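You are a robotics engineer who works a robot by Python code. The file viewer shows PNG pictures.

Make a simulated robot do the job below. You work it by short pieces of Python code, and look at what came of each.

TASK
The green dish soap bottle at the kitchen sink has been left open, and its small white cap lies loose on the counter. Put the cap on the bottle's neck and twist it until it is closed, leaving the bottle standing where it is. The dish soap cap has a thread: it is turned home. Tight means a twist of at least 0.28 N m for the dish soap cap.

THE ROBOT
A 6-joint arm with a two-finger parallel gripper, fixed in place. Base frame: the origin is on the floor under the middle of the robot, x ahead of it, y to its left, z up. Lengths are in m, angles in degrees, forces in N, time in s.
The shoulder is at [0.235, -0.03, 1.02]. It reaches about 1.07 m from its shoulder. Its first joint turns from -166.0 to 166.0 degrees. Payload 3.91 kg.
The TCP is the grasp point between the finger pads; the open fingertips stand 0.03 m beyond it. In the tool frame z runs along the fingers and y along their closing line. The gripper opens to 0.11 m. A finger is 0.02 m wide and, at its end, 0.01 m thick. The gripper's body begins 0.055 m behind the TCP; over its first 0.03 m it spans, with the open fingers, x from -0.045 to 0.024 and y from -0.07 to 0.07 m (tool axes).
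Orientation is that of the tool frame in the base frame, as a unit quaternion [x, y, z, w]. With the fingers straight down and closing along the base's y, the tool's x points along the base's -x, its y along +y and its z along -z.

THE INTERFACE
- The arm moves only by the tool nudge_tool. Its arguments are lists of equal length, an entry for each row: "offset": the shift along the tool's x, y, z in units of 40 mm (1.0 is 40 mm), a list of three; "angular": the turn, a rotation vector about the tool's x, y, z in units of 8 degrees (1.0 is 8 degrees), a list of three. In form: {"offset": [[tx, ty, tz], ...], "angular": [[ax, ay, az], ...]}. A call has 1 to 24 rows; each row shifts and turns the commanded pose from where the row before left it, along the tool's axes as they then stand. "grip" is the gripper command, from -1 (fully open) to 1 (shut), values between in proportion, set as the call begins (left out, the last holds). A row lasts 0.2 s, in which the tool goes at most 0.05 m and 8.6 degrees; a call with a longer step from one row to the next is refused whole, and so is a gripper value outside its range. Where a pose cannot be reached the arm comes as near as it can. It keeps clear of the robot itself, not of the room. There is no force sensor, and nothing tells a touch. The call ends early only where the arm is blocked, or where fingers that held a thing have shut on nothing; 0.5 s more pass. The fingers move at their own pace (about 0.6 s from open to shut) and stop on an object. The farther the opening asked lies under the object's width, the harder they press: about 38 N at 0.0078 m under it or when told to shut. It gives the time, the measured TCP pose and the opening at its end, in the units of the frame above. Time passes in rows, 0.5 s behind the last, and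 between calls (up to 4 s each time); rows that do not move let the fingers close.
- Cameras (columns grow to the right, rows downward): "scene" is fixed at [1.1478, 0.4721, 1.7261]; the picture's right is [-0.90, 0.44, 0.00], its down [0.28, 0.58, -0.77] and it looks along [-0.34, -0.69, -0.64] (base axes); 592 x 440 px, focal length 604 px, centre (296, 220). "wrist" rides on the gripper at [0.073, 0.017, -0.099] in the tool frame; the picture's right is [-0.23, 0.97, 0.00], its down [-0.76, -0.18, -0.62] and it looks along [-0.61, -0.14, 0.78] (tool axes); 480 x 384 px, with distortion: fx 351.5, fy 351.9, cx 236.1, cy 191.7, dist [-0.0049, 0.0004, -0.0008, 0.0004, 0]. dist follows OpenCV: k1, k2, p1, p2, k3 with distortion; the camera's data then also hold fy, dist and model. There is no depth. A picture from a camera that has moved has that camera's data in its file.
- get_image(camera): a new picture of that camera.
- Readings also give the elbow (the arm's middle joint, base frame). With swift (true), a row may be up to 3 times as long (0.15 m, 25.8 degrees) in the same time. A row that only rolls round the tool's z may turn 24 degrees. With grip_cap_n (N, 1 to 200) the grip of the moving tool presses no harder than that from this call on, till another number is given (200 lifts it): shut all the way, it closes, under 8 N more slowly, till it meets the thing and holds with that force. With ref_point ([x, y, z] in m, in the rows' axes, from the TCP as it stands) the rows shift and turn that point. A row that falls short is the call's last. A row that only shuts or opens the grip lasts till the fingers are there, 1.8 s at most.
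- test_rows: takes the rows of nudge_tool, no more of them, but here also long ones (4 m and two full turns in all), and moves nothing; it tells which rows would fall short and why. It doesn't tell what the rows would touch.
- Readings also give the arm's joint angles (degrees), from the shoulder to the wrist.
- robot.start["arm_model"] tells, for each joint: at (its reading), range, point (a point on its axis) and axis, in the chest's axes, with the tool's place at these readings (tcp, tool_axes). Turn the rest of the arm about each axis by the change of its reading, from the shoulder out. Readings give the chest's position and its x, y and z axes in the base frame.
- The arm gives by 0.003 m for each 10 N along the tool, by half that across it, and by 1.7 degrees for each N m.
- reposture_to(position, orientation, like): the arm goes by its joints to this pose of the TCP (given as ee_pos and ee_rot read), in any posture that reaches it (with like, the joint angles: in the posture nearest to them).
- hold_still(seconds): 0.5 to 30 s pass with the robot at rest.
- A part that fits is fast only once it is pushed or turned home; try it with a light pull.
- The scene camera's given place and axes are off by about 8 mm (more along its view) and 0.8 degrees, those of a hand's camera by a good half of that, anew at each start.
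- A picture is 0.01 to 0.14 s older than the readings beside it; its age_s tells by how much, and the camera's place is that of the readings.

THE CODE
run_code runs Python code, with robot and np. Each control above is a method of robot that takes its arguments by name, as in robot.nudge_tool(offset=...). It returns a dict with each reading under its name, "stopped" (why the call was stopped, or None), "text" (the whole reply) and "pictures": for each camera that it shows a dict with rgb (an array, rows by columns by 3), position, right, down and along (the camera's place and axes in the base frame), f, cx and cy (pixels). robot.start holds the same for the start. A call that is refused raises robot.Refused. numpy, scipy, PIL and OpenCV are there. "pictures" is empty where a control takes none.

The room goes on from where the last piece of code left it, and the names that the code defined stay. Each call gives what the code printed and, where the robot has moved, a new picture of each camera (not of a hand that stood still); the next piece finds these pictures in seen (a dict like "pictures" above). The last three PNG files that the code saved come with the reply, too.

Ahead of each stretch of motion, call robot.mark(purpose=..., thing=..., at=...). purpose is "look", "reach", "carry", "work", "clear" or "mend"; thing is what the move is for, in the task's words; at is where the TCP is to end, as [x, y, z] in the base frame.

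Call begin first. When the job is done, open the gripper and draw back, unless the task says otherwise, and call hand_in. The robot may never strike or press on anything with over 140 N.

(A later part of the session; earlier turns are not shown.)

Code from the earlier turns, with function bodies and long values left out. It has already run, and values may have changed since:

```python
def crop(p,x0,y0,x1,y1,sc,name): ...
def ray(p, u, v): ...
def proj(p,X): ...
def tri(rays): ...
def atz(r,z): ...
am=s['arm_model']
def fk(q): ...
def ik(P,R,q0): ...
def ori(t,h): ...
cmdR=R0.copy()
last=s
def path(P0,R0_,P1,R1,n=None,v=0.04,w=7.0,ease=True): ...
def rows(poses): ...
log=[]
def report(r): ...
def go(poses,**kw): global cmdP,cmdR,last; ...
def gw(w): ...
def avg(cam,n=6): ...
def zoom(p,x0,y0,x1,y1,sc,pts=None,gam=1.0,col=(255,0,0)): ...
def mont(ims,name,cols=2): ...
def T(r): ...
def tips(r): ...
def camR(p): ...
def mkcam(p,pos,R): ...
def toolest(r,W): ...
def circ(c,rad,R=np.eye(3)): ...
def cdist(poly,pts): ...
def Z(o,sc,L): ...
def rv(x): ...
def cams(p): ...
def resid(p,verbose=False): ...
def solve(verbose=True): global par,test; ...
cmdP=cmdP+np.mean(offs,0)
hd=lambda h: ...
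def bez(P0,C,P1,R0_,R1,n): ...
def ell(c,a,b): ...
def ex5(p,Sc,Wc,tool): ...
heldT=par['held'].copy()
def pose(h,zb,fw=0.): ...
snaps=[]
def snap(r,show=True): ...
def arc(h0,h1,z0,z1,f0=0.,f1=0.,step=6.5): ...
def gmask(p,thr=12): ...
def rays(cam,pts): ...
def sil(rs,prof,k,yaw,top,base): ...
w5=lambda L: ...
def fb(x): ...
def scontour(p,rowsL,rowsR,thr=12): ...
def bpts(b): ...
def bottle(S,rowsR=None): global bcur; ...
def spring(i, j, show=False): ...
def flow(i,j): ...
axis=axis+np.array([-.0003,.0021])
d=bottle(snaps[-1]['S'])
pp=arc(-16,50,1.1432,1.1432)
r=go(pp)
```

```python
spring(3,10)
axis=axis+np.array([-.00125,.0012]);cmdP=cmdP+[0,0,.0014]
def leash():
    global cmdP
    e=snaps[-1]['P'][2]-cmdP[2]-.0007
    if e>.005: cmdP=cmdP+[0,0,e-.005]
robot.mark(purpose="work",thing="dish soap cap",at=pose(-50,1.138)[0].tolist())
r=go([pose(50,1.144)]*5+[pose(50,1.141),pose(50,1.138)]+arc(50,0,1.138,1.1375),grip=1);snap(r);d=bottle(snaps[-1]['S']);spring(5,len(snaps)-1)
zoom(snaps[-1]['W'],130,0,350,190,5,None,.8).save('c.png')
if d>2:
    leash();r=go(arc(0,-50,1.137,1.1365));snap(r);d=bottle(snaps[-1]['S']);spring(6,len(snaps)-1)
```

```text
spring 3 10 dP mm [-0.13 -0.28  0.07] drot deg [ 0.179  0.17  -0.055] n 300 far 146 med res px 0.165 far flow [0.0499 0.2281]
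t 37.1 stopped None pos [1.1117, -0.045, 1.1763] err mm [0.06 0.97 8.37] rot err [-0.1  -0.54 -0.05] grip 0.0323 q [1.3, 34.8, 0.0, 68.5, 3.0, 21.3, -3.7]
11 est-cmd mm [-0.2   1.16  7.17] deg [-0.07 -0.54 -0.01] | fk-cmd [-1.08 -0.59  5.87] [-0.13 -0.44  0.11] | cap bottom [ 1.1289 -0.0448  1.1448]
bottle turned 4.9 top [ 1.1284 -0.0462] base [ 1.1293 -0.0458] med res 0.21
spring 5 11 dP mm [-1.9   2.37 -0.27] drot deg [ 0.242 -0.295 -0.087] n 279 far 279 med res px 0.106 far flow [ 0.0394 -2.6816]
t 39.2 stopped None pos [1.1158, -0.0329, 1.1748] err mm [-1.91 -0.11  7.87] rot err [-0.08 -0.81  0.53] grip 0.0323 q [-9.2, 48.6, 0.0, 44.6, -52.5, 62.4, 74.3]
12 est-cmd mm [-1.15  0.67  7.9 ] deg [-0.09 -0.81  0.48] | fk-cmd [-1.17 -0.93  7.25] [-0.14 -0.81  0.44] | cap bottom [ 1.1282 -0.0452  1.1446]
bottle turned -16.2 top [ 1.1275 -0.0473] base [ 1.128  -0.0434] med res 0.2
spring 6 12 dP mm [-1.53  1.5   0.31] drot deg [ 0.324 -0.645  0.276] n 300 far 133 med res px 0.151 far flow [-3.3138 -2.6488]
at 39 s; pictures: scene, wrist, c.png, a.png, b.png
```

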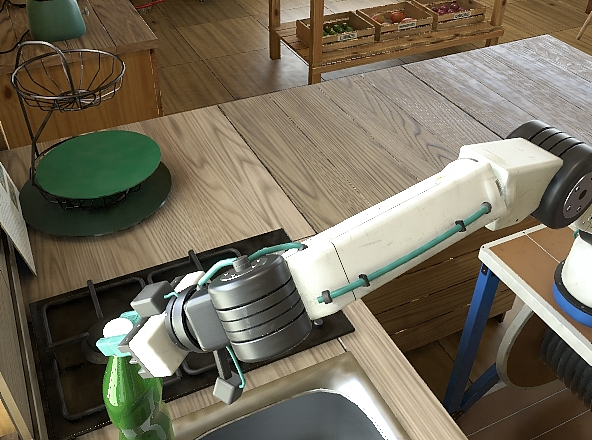

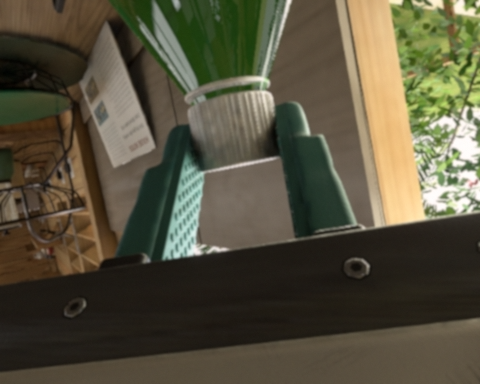

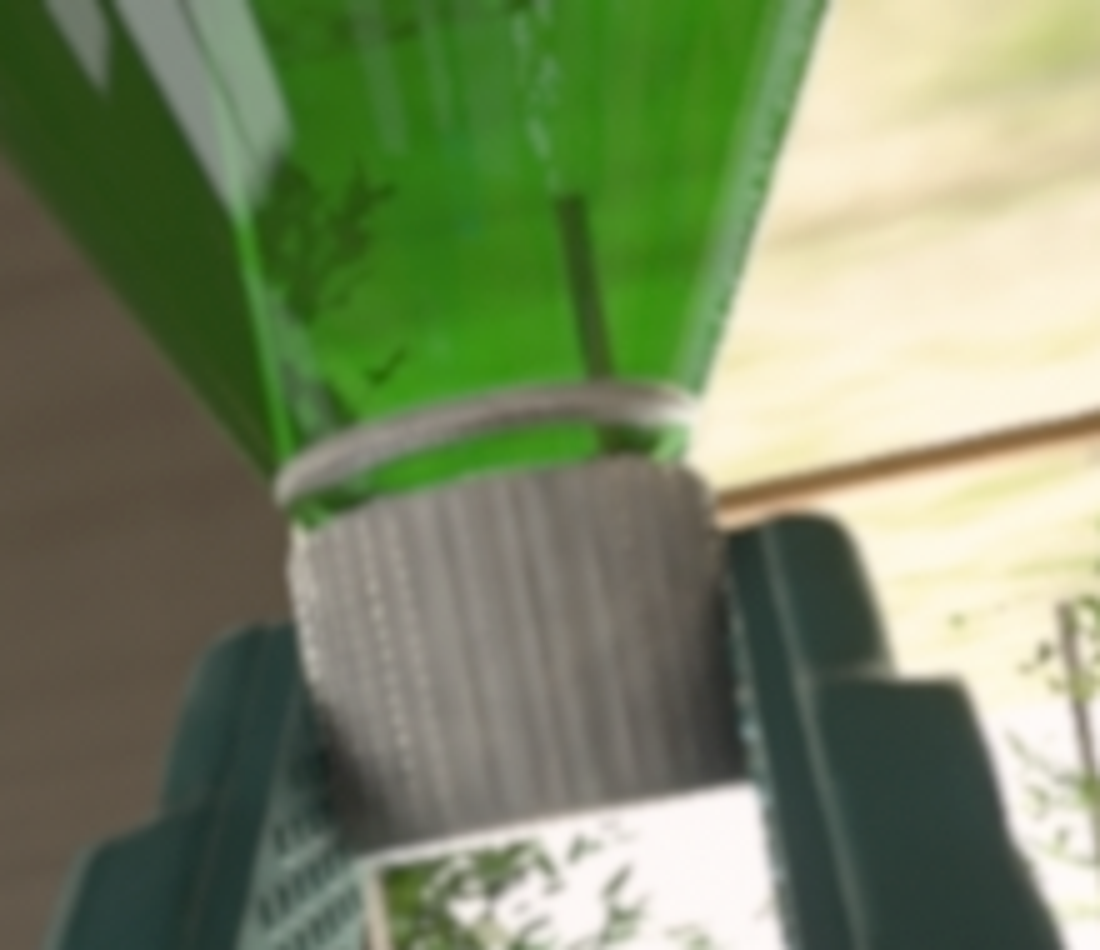

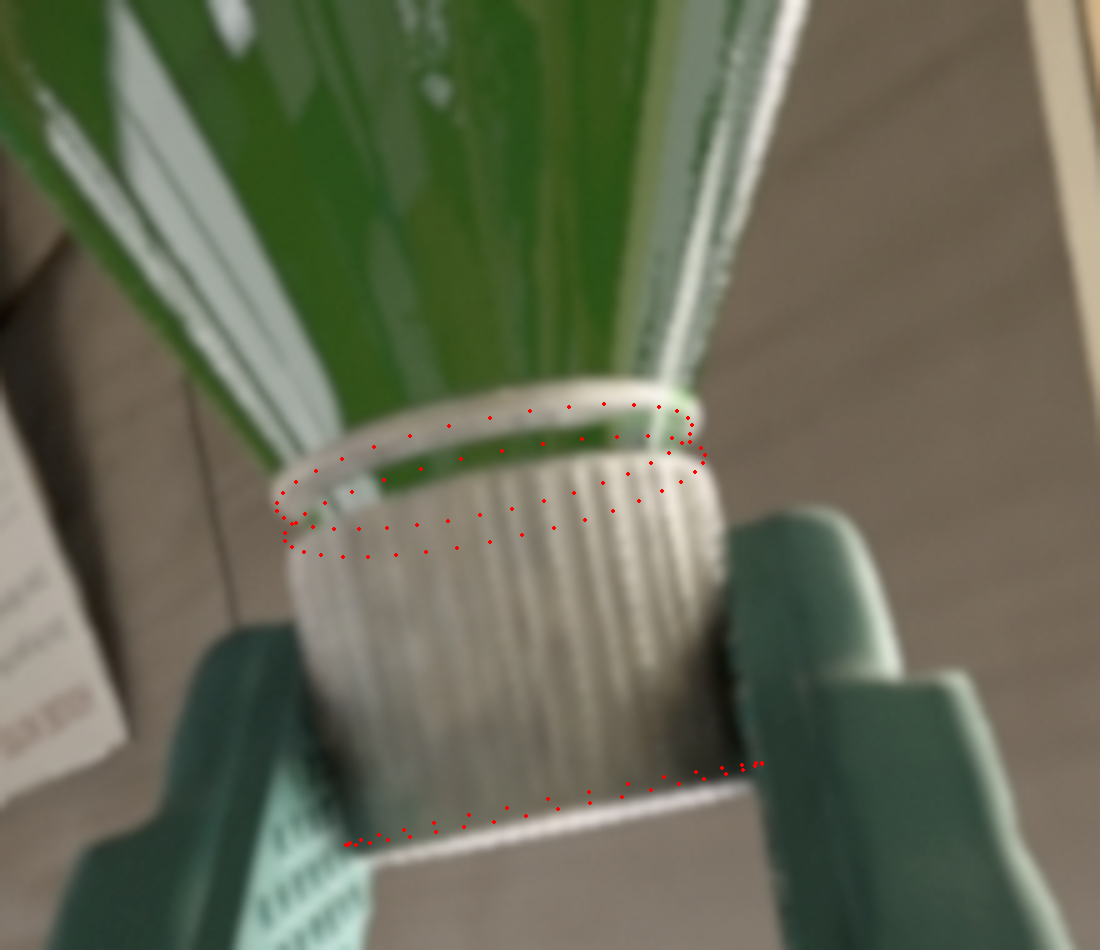

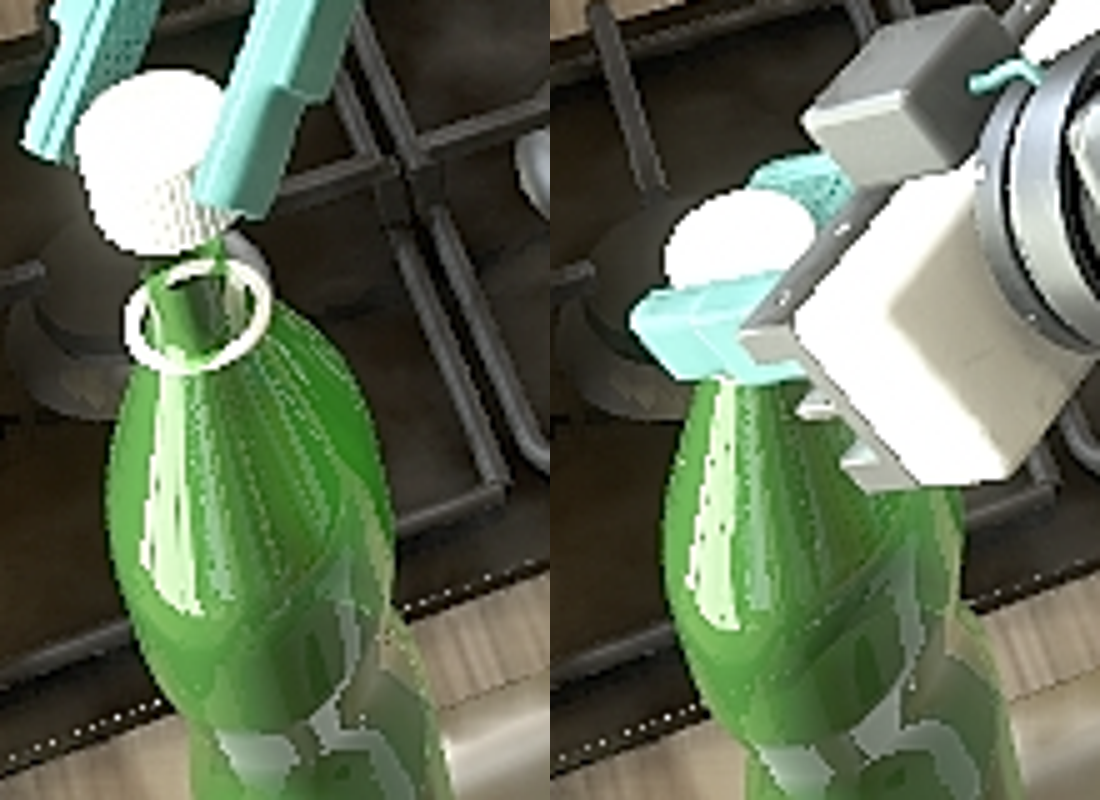

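```python
def tr(d):
    off,ang=rows([(cmdP+np.array(d),cmdR)]);return robot.test_rows(offset=off,angular=ang)['text']
print(tr([0,0,.2]));print(tr([0,0,-.8]));print(last['text'])
def lim(u,hi_):
    lo_=0
    for _ in range(12):
        m=(lo_+hi_)/2
        if 'every row' in tr(np.array(u)*m): lo_=m
        else: hi_=m
    return (lo_+hi_)/2
up=lim([0,0,1],.2);dn=lim([0,0,-1],.8)
wz=(cmdP-.205*cmdR[:,2])[2];print(up,dn,'cmd wrist z by reach',1.0191+(dn-up)/2,'mine',wz,'measured',(snaps[-1]['P']-.205*snaps[-1]['R'][:,2])[2])
```

```text
would fall short: row 1 (row 1: the arm is stretched; short by 0.1 m and 0.0 degrees; no clear posture reaches the last pose from here)
would fall short: row 1 (row 1: the arm is stretched; short by 0.173 m and 0.0 degrees; no clear posture reaches the last pose from here)
clock: 39.2
ee_pos: [1.1158, -0.0329, 1.1748]
ee_rot: [0.372, 0.802, -0.191, 0.425]
grip_width: 0.0323
joint angles: [-9.2, 48.6, 0.0, 44.6, -52.5, 62.4, 74.3]
elbow: [0.582, 0.0252, 1.2707]
joints allow a turn about the tool's z of: [90.0, -240.0]
chest position: [0.2345, 0.0006, 1.0196]
chest axes: [[1.0, -0.0001, 0.0005], [0.0001, 1.0, 0.0], [-0.0005, 0.0, 1.0]]
0.1011962890625 0.6309570312500001 cmd wrist z by reach 1.28398037109375 mine 1.2845178811668638 measured 1.2906685668810367
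at 39 s; pictures: scene, wrist
```

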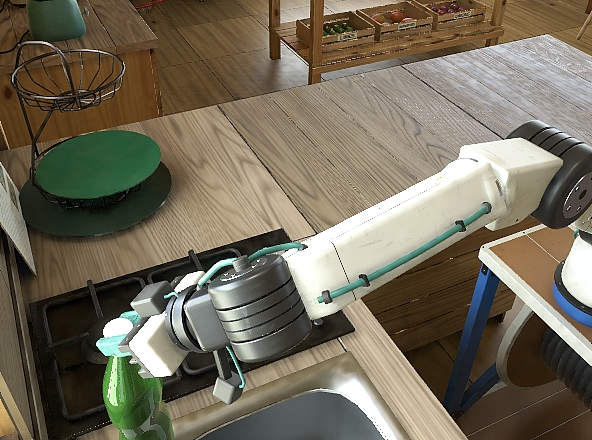

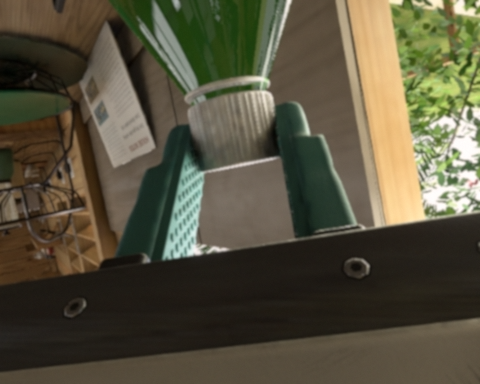

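```python
for i,(c,Rr,r_) in enumerate(log[:5]): print('L',i,r_['chest position'],r_['chest axes'][0],r_['chest axes'][1])
for i,k in enumerate(snaps):
    q,e=ik(k['cP'],k['cR'],k['r']['joint angles'])
    print(i,k['r']['chest position'],k['r']['chest axes'][0],k['r']['chest axes'][1],'dz',round((k['P'][2]-k['cP'][2])*1e3,1),'dq',(np.array(k['r']['joint angles'])-q).round(2))
print(am['at'])
```

```text
L 0 [0.2346, -0.0006, 1.019] [1.0, 0.0, -0.0001] [0.0, 1.0, 0.0]
L 1 [0.2347, -0.0007, 1.019] [1.0, 0.0, -0.0002] [0.0, 1.0, 0.0001]
L 2 [0.2346, -0.0006, 1.019] [1.0, 0.0, -0.0002] [0.0, 1.0, 0.0]
L 3 [0.2346, -0.0006, 1.019] [1.0, 0.0, -0.0001] [0.0, 1.0, 0.0]
L 4 [0.2347, -0.0007, 1.019] [1.0, 0.0, -0.0002] [0.0, 1.0, 0.0001]
0 [0.2345, -0.0006, 1.019] [1.0, 0.0, 0.0] [0.0, 1.0, 0.0] dz 1.7 dq [ 0.03 -0.18  0.    0.21  0.15 -0.   -0.19]
1 [0.2345, -0.0006, 1.019] [1.0, 0.0, 0.0] [0.0, 1.0, 0.0] dz 2.0 dq [-0.02 -0.34  0.    0.52 -0.15 -0.42  0.03]
2 [0.2346, -0.0006, 1.019] [1.0, 0.0, -0.0001] [0.0, 1.0, 0.0] dz 0.1 dq [ 0.08 -0.54  0.    0.92 -0.15 -0.62  0.23]
3 [0.2346, -0.0007, 1.019] [1.0, 0.0, -0.0001] [0.0, 1.0, 0.0001] dz 0.8 dq [ 0.03 -0.24  0.    0.33 -0.23 -0.16 -0.29]
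4 [0.2344, -0.0006, 1.019] [1.0, 0.0, 0.0001] [0.0, 1.0, 0.0] dz 4.4 dq [ 0.08 -0.13  0.   -0.25 -0.09  0.09  0.04]
5 [0.2343, -0.0007, 1.0191] [1.0, -0.0002, 0.0002] [0.0002, 1.0, 0.0001] dz 6.1 dq [ 0.06 -0.18  0.   -0.38  0.24  0.42 -0.68]
6 [0.2344, -0.0006, 1.0191] [1.0, -0.0001, 0.0002] [0.0001, 1.0, -0.0001] dz 6.5 dq [-0.04 -0.39  0.    0.07 -0.28  0.03 -0.25]
7 [0.2348, -0.0006, 1.019] [1.0, 0.0001, -0.0003] [-0.0001, 1.0, 0.0] dz 1.2 dq [ 0.07 -0.13  0.    0.11  0.11  0.03 -0.06]
8 [0.2347, -0.0006, 1.019] [1.0, 0.0, -0.0002] [0.0, 1.0, 0.0] dz 1.4 dq [ 0.05 -0.13  0.   -0.07  0.17  0.3  -0.35]
9 [0.2346, -0.0006, 1.019] [1.0, 0.0, -0.0001] [0.0, 1.0, 0.0] dz 1.6 dq [ 0.05 -0.03  0.   -0.17  0.27  0.4  -0.45]
10 [0.2346, -0.0006, 1.019] [1.0, 0.0, -0.0001] [0.0, 1.0, 0.0] dz 2.4 dq [ 0.08 -0.18  0.    0.04 -0.17 -0.02  0.16]
11 [0.2343, -0.0006, 1.0191] [1.0, -0.0002, 0.0002] [0.0002, 1.0, 0.0] dz 7.2 dq [ 0.06 -0.41  0.    0.06  0.21 -0.09 -0.39]
12 [0.2345, 0.0006, 1.0196] [1.0, -0.0001, 0.0005] [0.0001, 1.0, 0.0] dz 7.9 dq [ 0.06 -0.91  0.    0.94 -0.48 -0.87  0.38]
[2.38, -12.54, 0.0, 88.54, 0.0, 104.0, -2.36]
at 39 s; pictures: none, as the robot has not moved
```

```python
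robot.mark(purpose="mend",thing="green dish soap bottle",at=pose(-24,1.1435)[0].tolist())
r=go([pose(-50,1.1405),pose(-50,1.1437)]+arc(-50,-24,1.1437,1.1437));snap(r);d=bottle(snaps[-1]['S']);print(r['chest position'],r['chest axes'])
def cmdz():
    up=lim([0,0,1],.35);dn=lim([0,0,-1],.9)
    wz=(cmdP-.205*cmdR[:,2])[2];print('cmd wrist z by reach minus mine',round((1.0191+(dn-up)/2-wz)*1e3,2),up,dn,tr([0,0,-dn-.002]))
cmdz()
```

```text
t 40.8 stopped None pos [1.1128, -0.0391, 1.1743] err mm [-0.29 -0.12  0.17] rot err [ 0.32 -0.4  -0.26] grip 0.0324 q [-4.8, 37.9, 0.0, 63.3, -43.6, 35.2, 55.8]
13 est-cmd mm [0.32 0.87 0.46] deg [ 0.24 -0.48 -0.35] | fk-cmd [-0.46  0.37 -0.38] [ 0.23 -0.52 -0.37] | cap bottom [ 1.1293 -0.045   1.1443]
bottle turned 5.4 top [ 1.1281 -0.0477] base [ 1.1281 -0.0466] med res 0.23
[0.235, 0.0005, 1.0194] [[1.0, 0.0001, 0.0], [-0.0001, 1.0, 0.0001], [0.0, -0.0001, 1.0]]
cmd wrist z by reach minus mine -2.47 0.20161743164062496 0.7419067382812501 would fall short: row 1 (row 1: joint 2 at its end (1 is at the shoulder); short by 0.005 m and 0.0 degrees; no clear posture reaches the last pose from here)
at 41 s; pictures: scene, wrist, a.png, b.png
```

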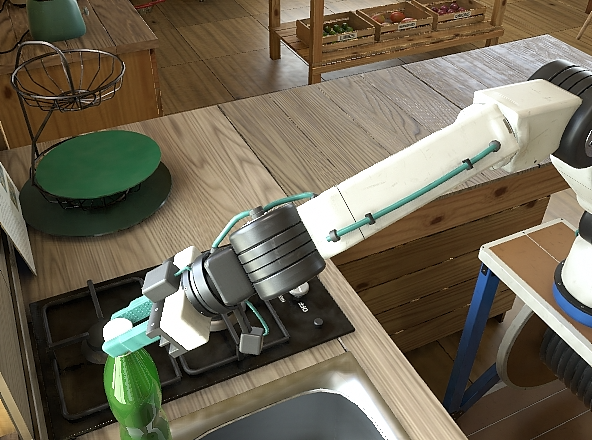

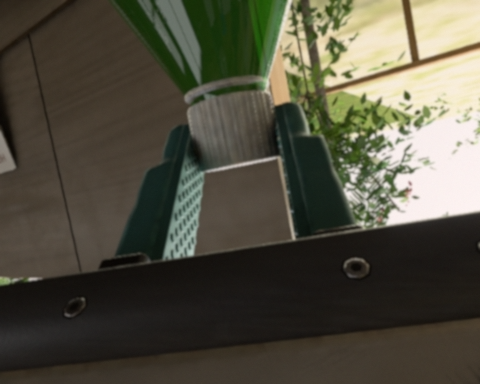

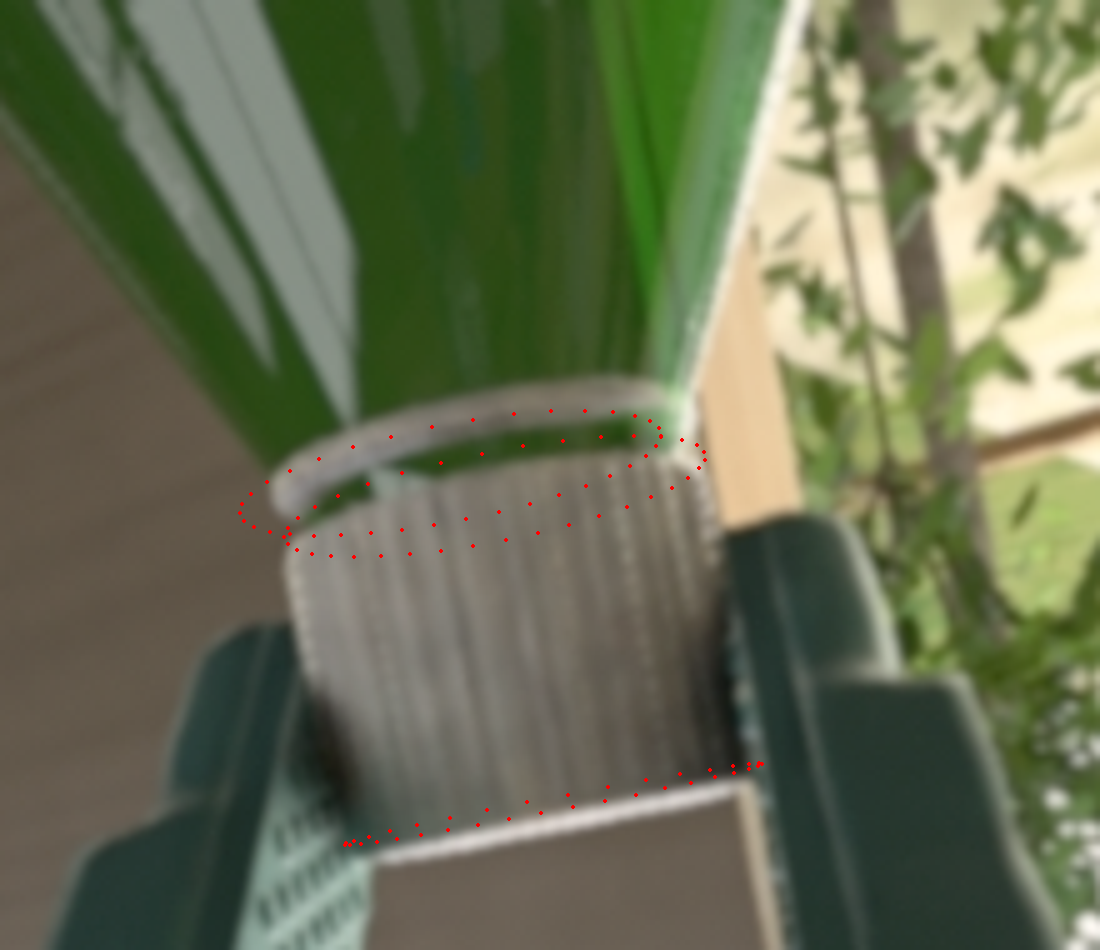

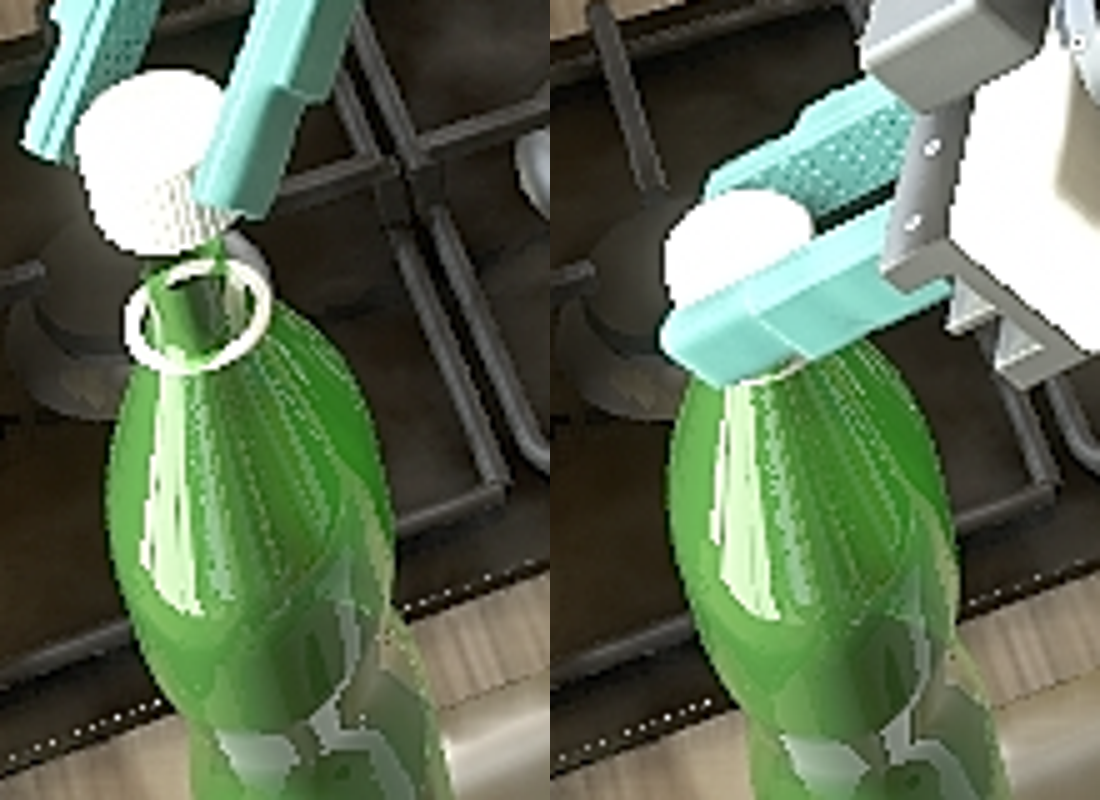

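```python
robot.mark(purpose="work",thing="dish soap cap",at=pose(-42,1.1435)[0].tolist())
r=go([pose(-24,z) for z in (1.140,1.137,1.1345,1.1325)]);snap(r);d=bottle(snaps[-1]['S']);print(r['chest position'],r['chest axes']);spring(13,14)
```

```text
t 41.8 stopped None pos [1.1107, -0.0377, 1.1738] err mm [-2.39  1.28 10.87] rot err [ 0.1  -1.14  0.09] grip 0.0324 q [-4.7, 37.5, 0.0, 64.3, -44.6, 34.0, 56.6]
14 est-cmd mm [-2.17  0.98 10.92] deg [ 0.12 -1.17  0.07] | fk-cmd [-1.26 -0.22 10.22] [ 0.04 -1.11  0.1 ] | cap bottom [ 1.1273 -0.0448  1.1437]
bottle turned 6.9 top [ 1.1271 -0.0473] base [ 1.1285 -0.0464] med res 0.29
[0.2343, 0.0006, 1.0196] [[1.0, -0.0001, 0.0008], [0.0001, 1.0, 0.0], [-0.0008, 0.0, 1.0]]
spring 13 14 dP mm [-2.17  1.92  1.94] drot deg [-0.105 -0.58   0.604] n 168 far 153 med res px 0.084 far flow [-5.0598 -3.0599]
at 42 s; pictures: scene, wrist, a.png, b.png
```

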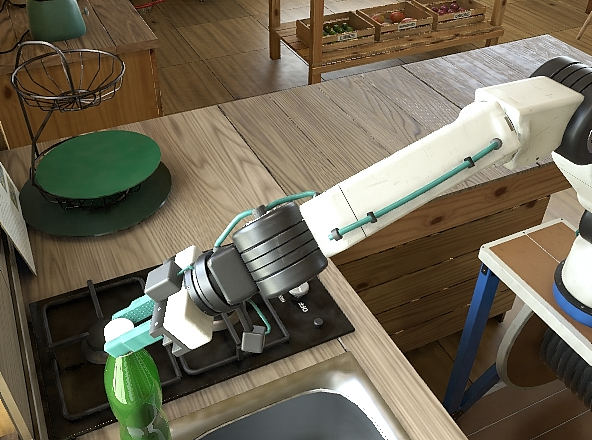

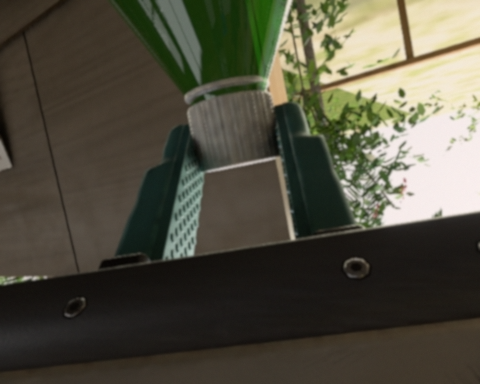

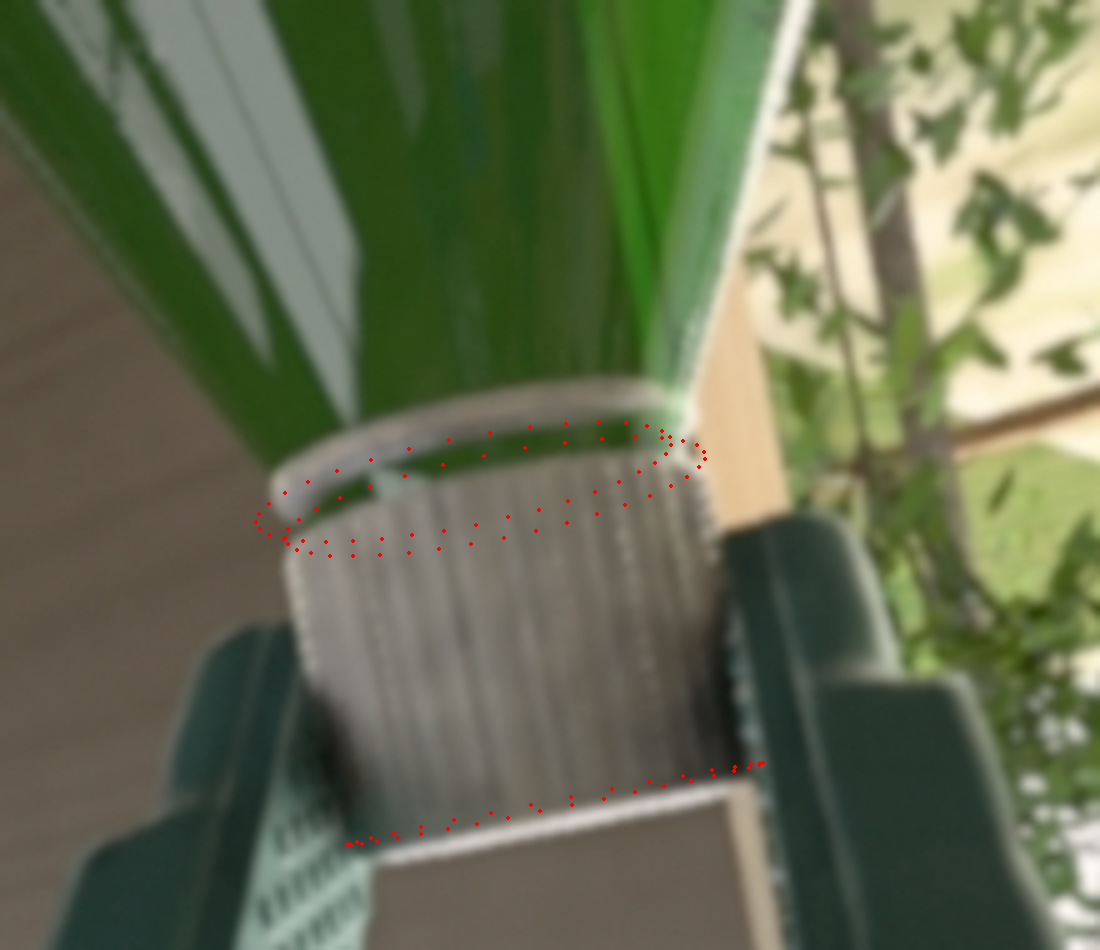

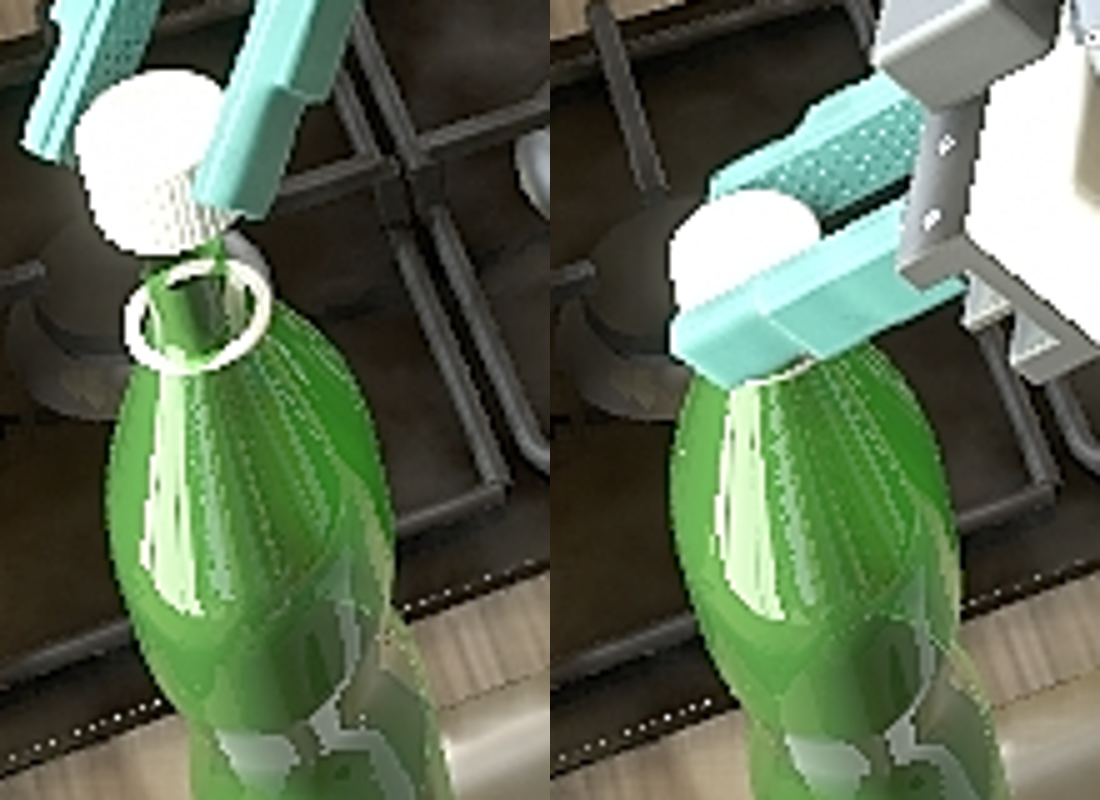

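```python
def pose2(h,zb,k=1.):
    R=rv(np.radians([0,.6*k,0]))@ori(55,h);return np.r_[axis+np.array([.0017,-.0002])*k,zb]-R@heldT,R
r=go([pose2(h,1.1323) for h in (-24,-25.5,-28,-31,-34,-37,-40,-42.5,-44)])
Wend=r['pictures'].get('wrist');snap(r);d=bottle(snaps[-1]['S']);print(r['chest position'],r['chest axes'])
mont([zoom(snaps[i]['W'],130,0,330,180,3,None,.7) for i in (12,13,14,15)],'c.png')
```

```text
t 43.9 stopped None pos [1.1166, -0.033, 1.1738] err mm [-1.82  1.22 10.94] rot err [-0.04 -1.31  0.57] grip 0.0324 q [-8.5, 45.5, 0.0, 50.4, -51.7, 55.4, 71.7]
15 est-cmd mm [-0.95  1.91 11.16] deg [-0.05 -1.37  0.56] | fk-cmd [-1.22  1.68  9.26] [-0.08 -1.27  0.65] | cap bottom [ 1.1304 -0.0441  1.1438]
bottle turned -6.4 top [ 1.1292 -0.045 ] base [ 1.1288 -0.0433] med res 0.2
[0.2343, 0.0007, 1.0196] [[1.0, -0.0001, 0.0007], [0.0001, 1.0, -0.0001], [-0.0007, 0.0001, 1.0]]
at 44 s; pictures: scene, wrist, a.png, b.png, c.png
```

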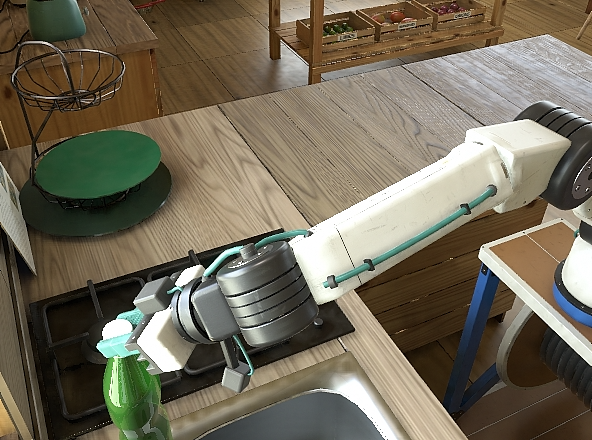

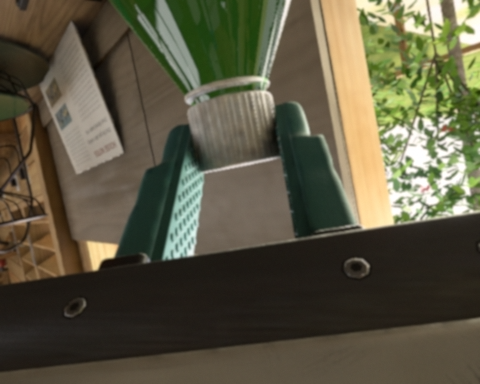

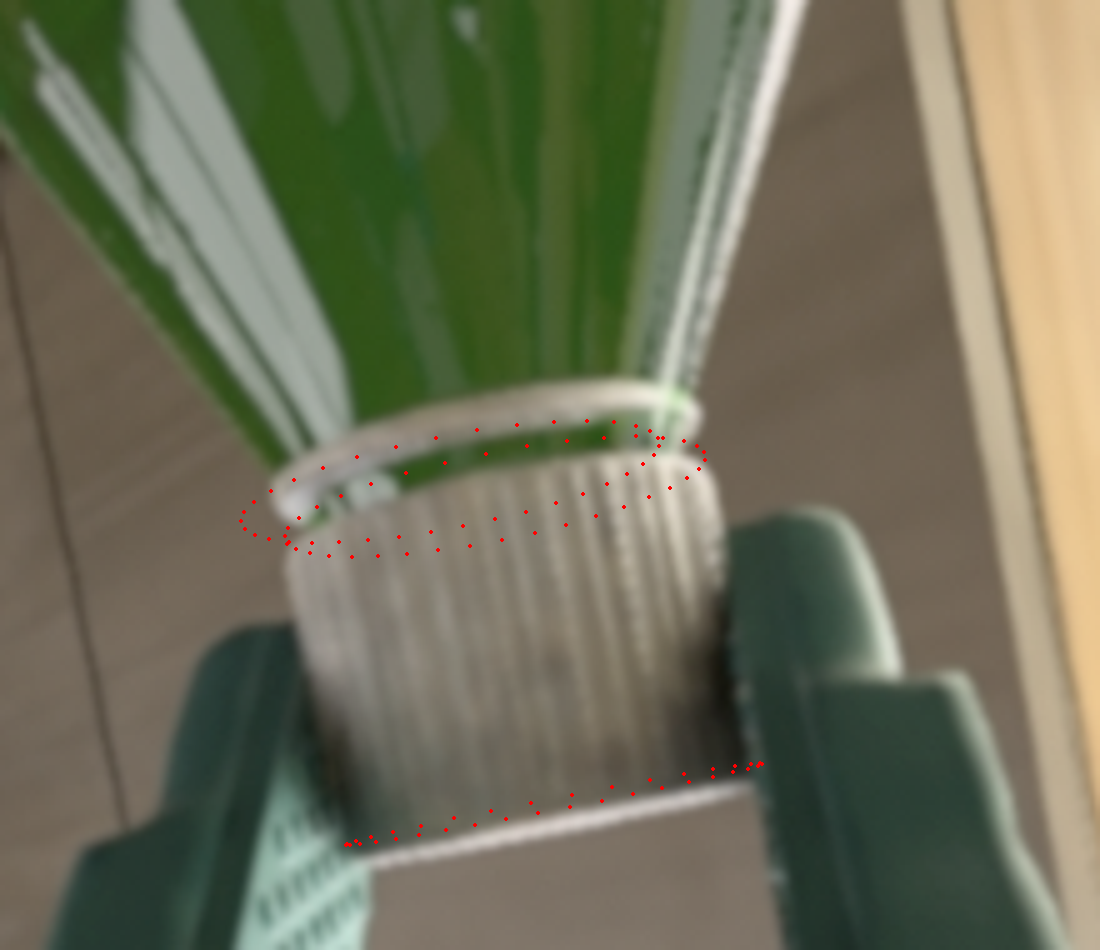

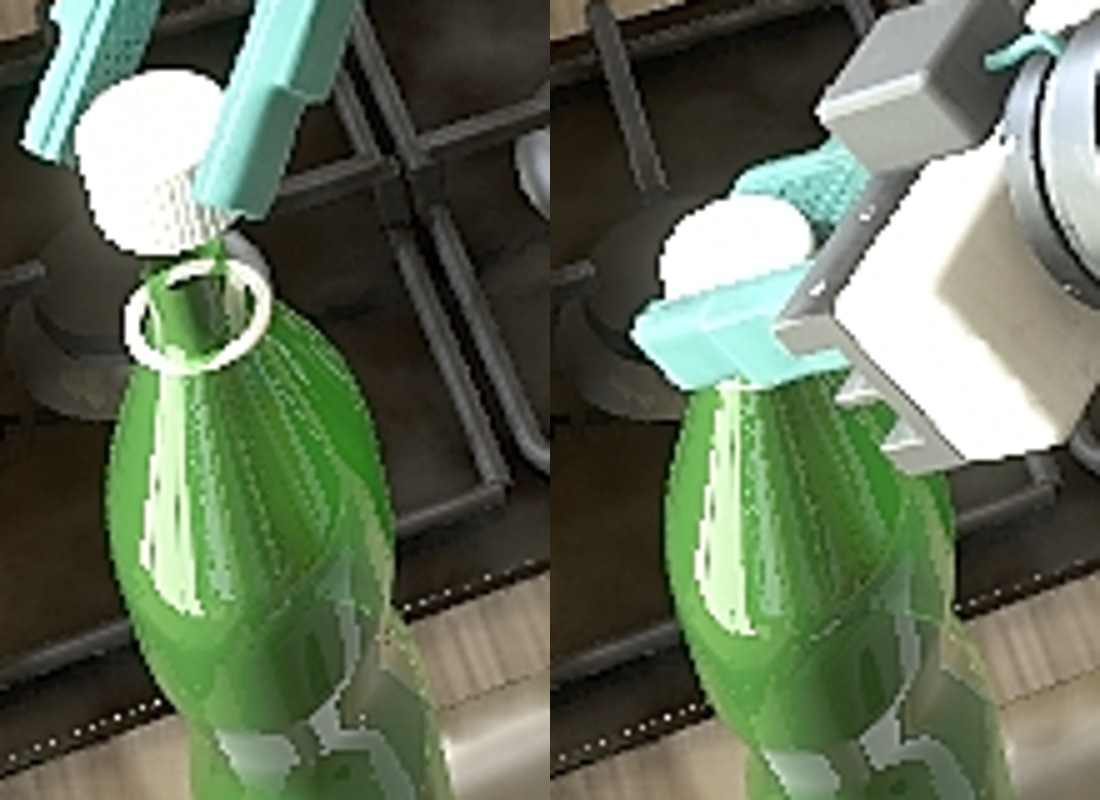

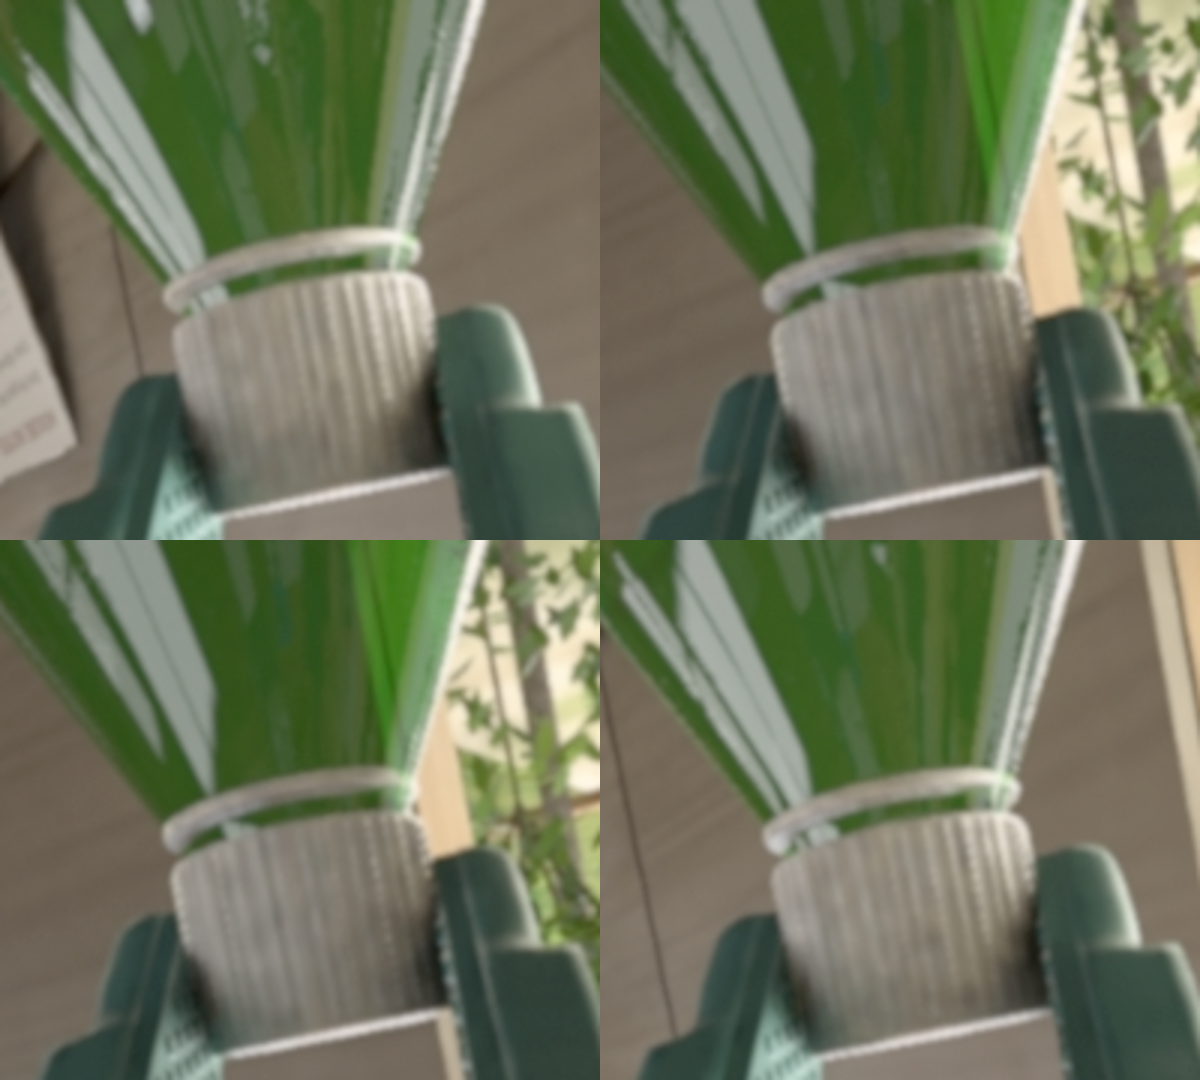

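```python
def pose3(h,zb,k):
    R=rv(np.radians([0,.6+.3*k,0]))@ori(55,h);return np.r_[axis+np.array([.0017,-.0002])+np.array([.0007,-.0007])*k,zb]-R@heldT,R
pp=[pose3(-44,1.130,.5),pose3(-44,1.1278,1)]+[pose3(h,1.1278,1) for h in (-45.5,-47.5,-49.5,-51,-52)]
off,ang=rows(pp);t_=robot.test_rows(offset=off,angular=ang)['text'];print(t_)
r=go(pp);snap(r);d=bottle(snaps[-1]['S']);print(r['chest position'],r['chest axes']);spring(6,16);spring(12,16)
mont([zoom(snaps[i]['W'],130,0,330,180,3,None,.7) for i in (6,12,15,16)],'c.png')
```

```text
every row is in reach
t 45.6 stopped None pos [1.1192, -0.0316, 1.1746] err mm [-1.86  1.71 16.2 ] rot err [-0.3  -1.5   0.99] grip 0.0326 q [-9.5, 50.4, 0.0, 41.5, -52.5, 64.7, 74.2]
16 est-cmd mm [-1.63  1.83 15.51] deg [-0.33 -1.56  0.96] | fk-cmd [-1.62  1.74 14.52] [-0.31 -1.55  0.97] | cap bottom [ 1.1306 -0.045   1.1437]
bottle turned -10.1 top [ 1.1298 -0.0456] base [ 1.1289 -0.0436] med res 0.17
[0.234, 0.0007, 1.0197] [[1.0, -0.0001, 0.0011], [0.0001, 1.0, -0.0001], [-0.0011, 0.0001, 1.0]]
spring 6 16 dP mm [-0.24 -2.13  0.16] drot deg [ 0.135 -0.5   -1.128] n 290 far 128 med res px 0.247 far flow [ 9.1647 -4.962 ]
spring 12 16 dP mm [ 1.39 -3.67 -0.25] drot deg [-0.184  0.15  -1.406] n 286 far 139 med res px 0.26 far flow [12.1058 -2.235 ]
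at 46 s; pictures: scene, wrist, a.png, b.png, c.png
```

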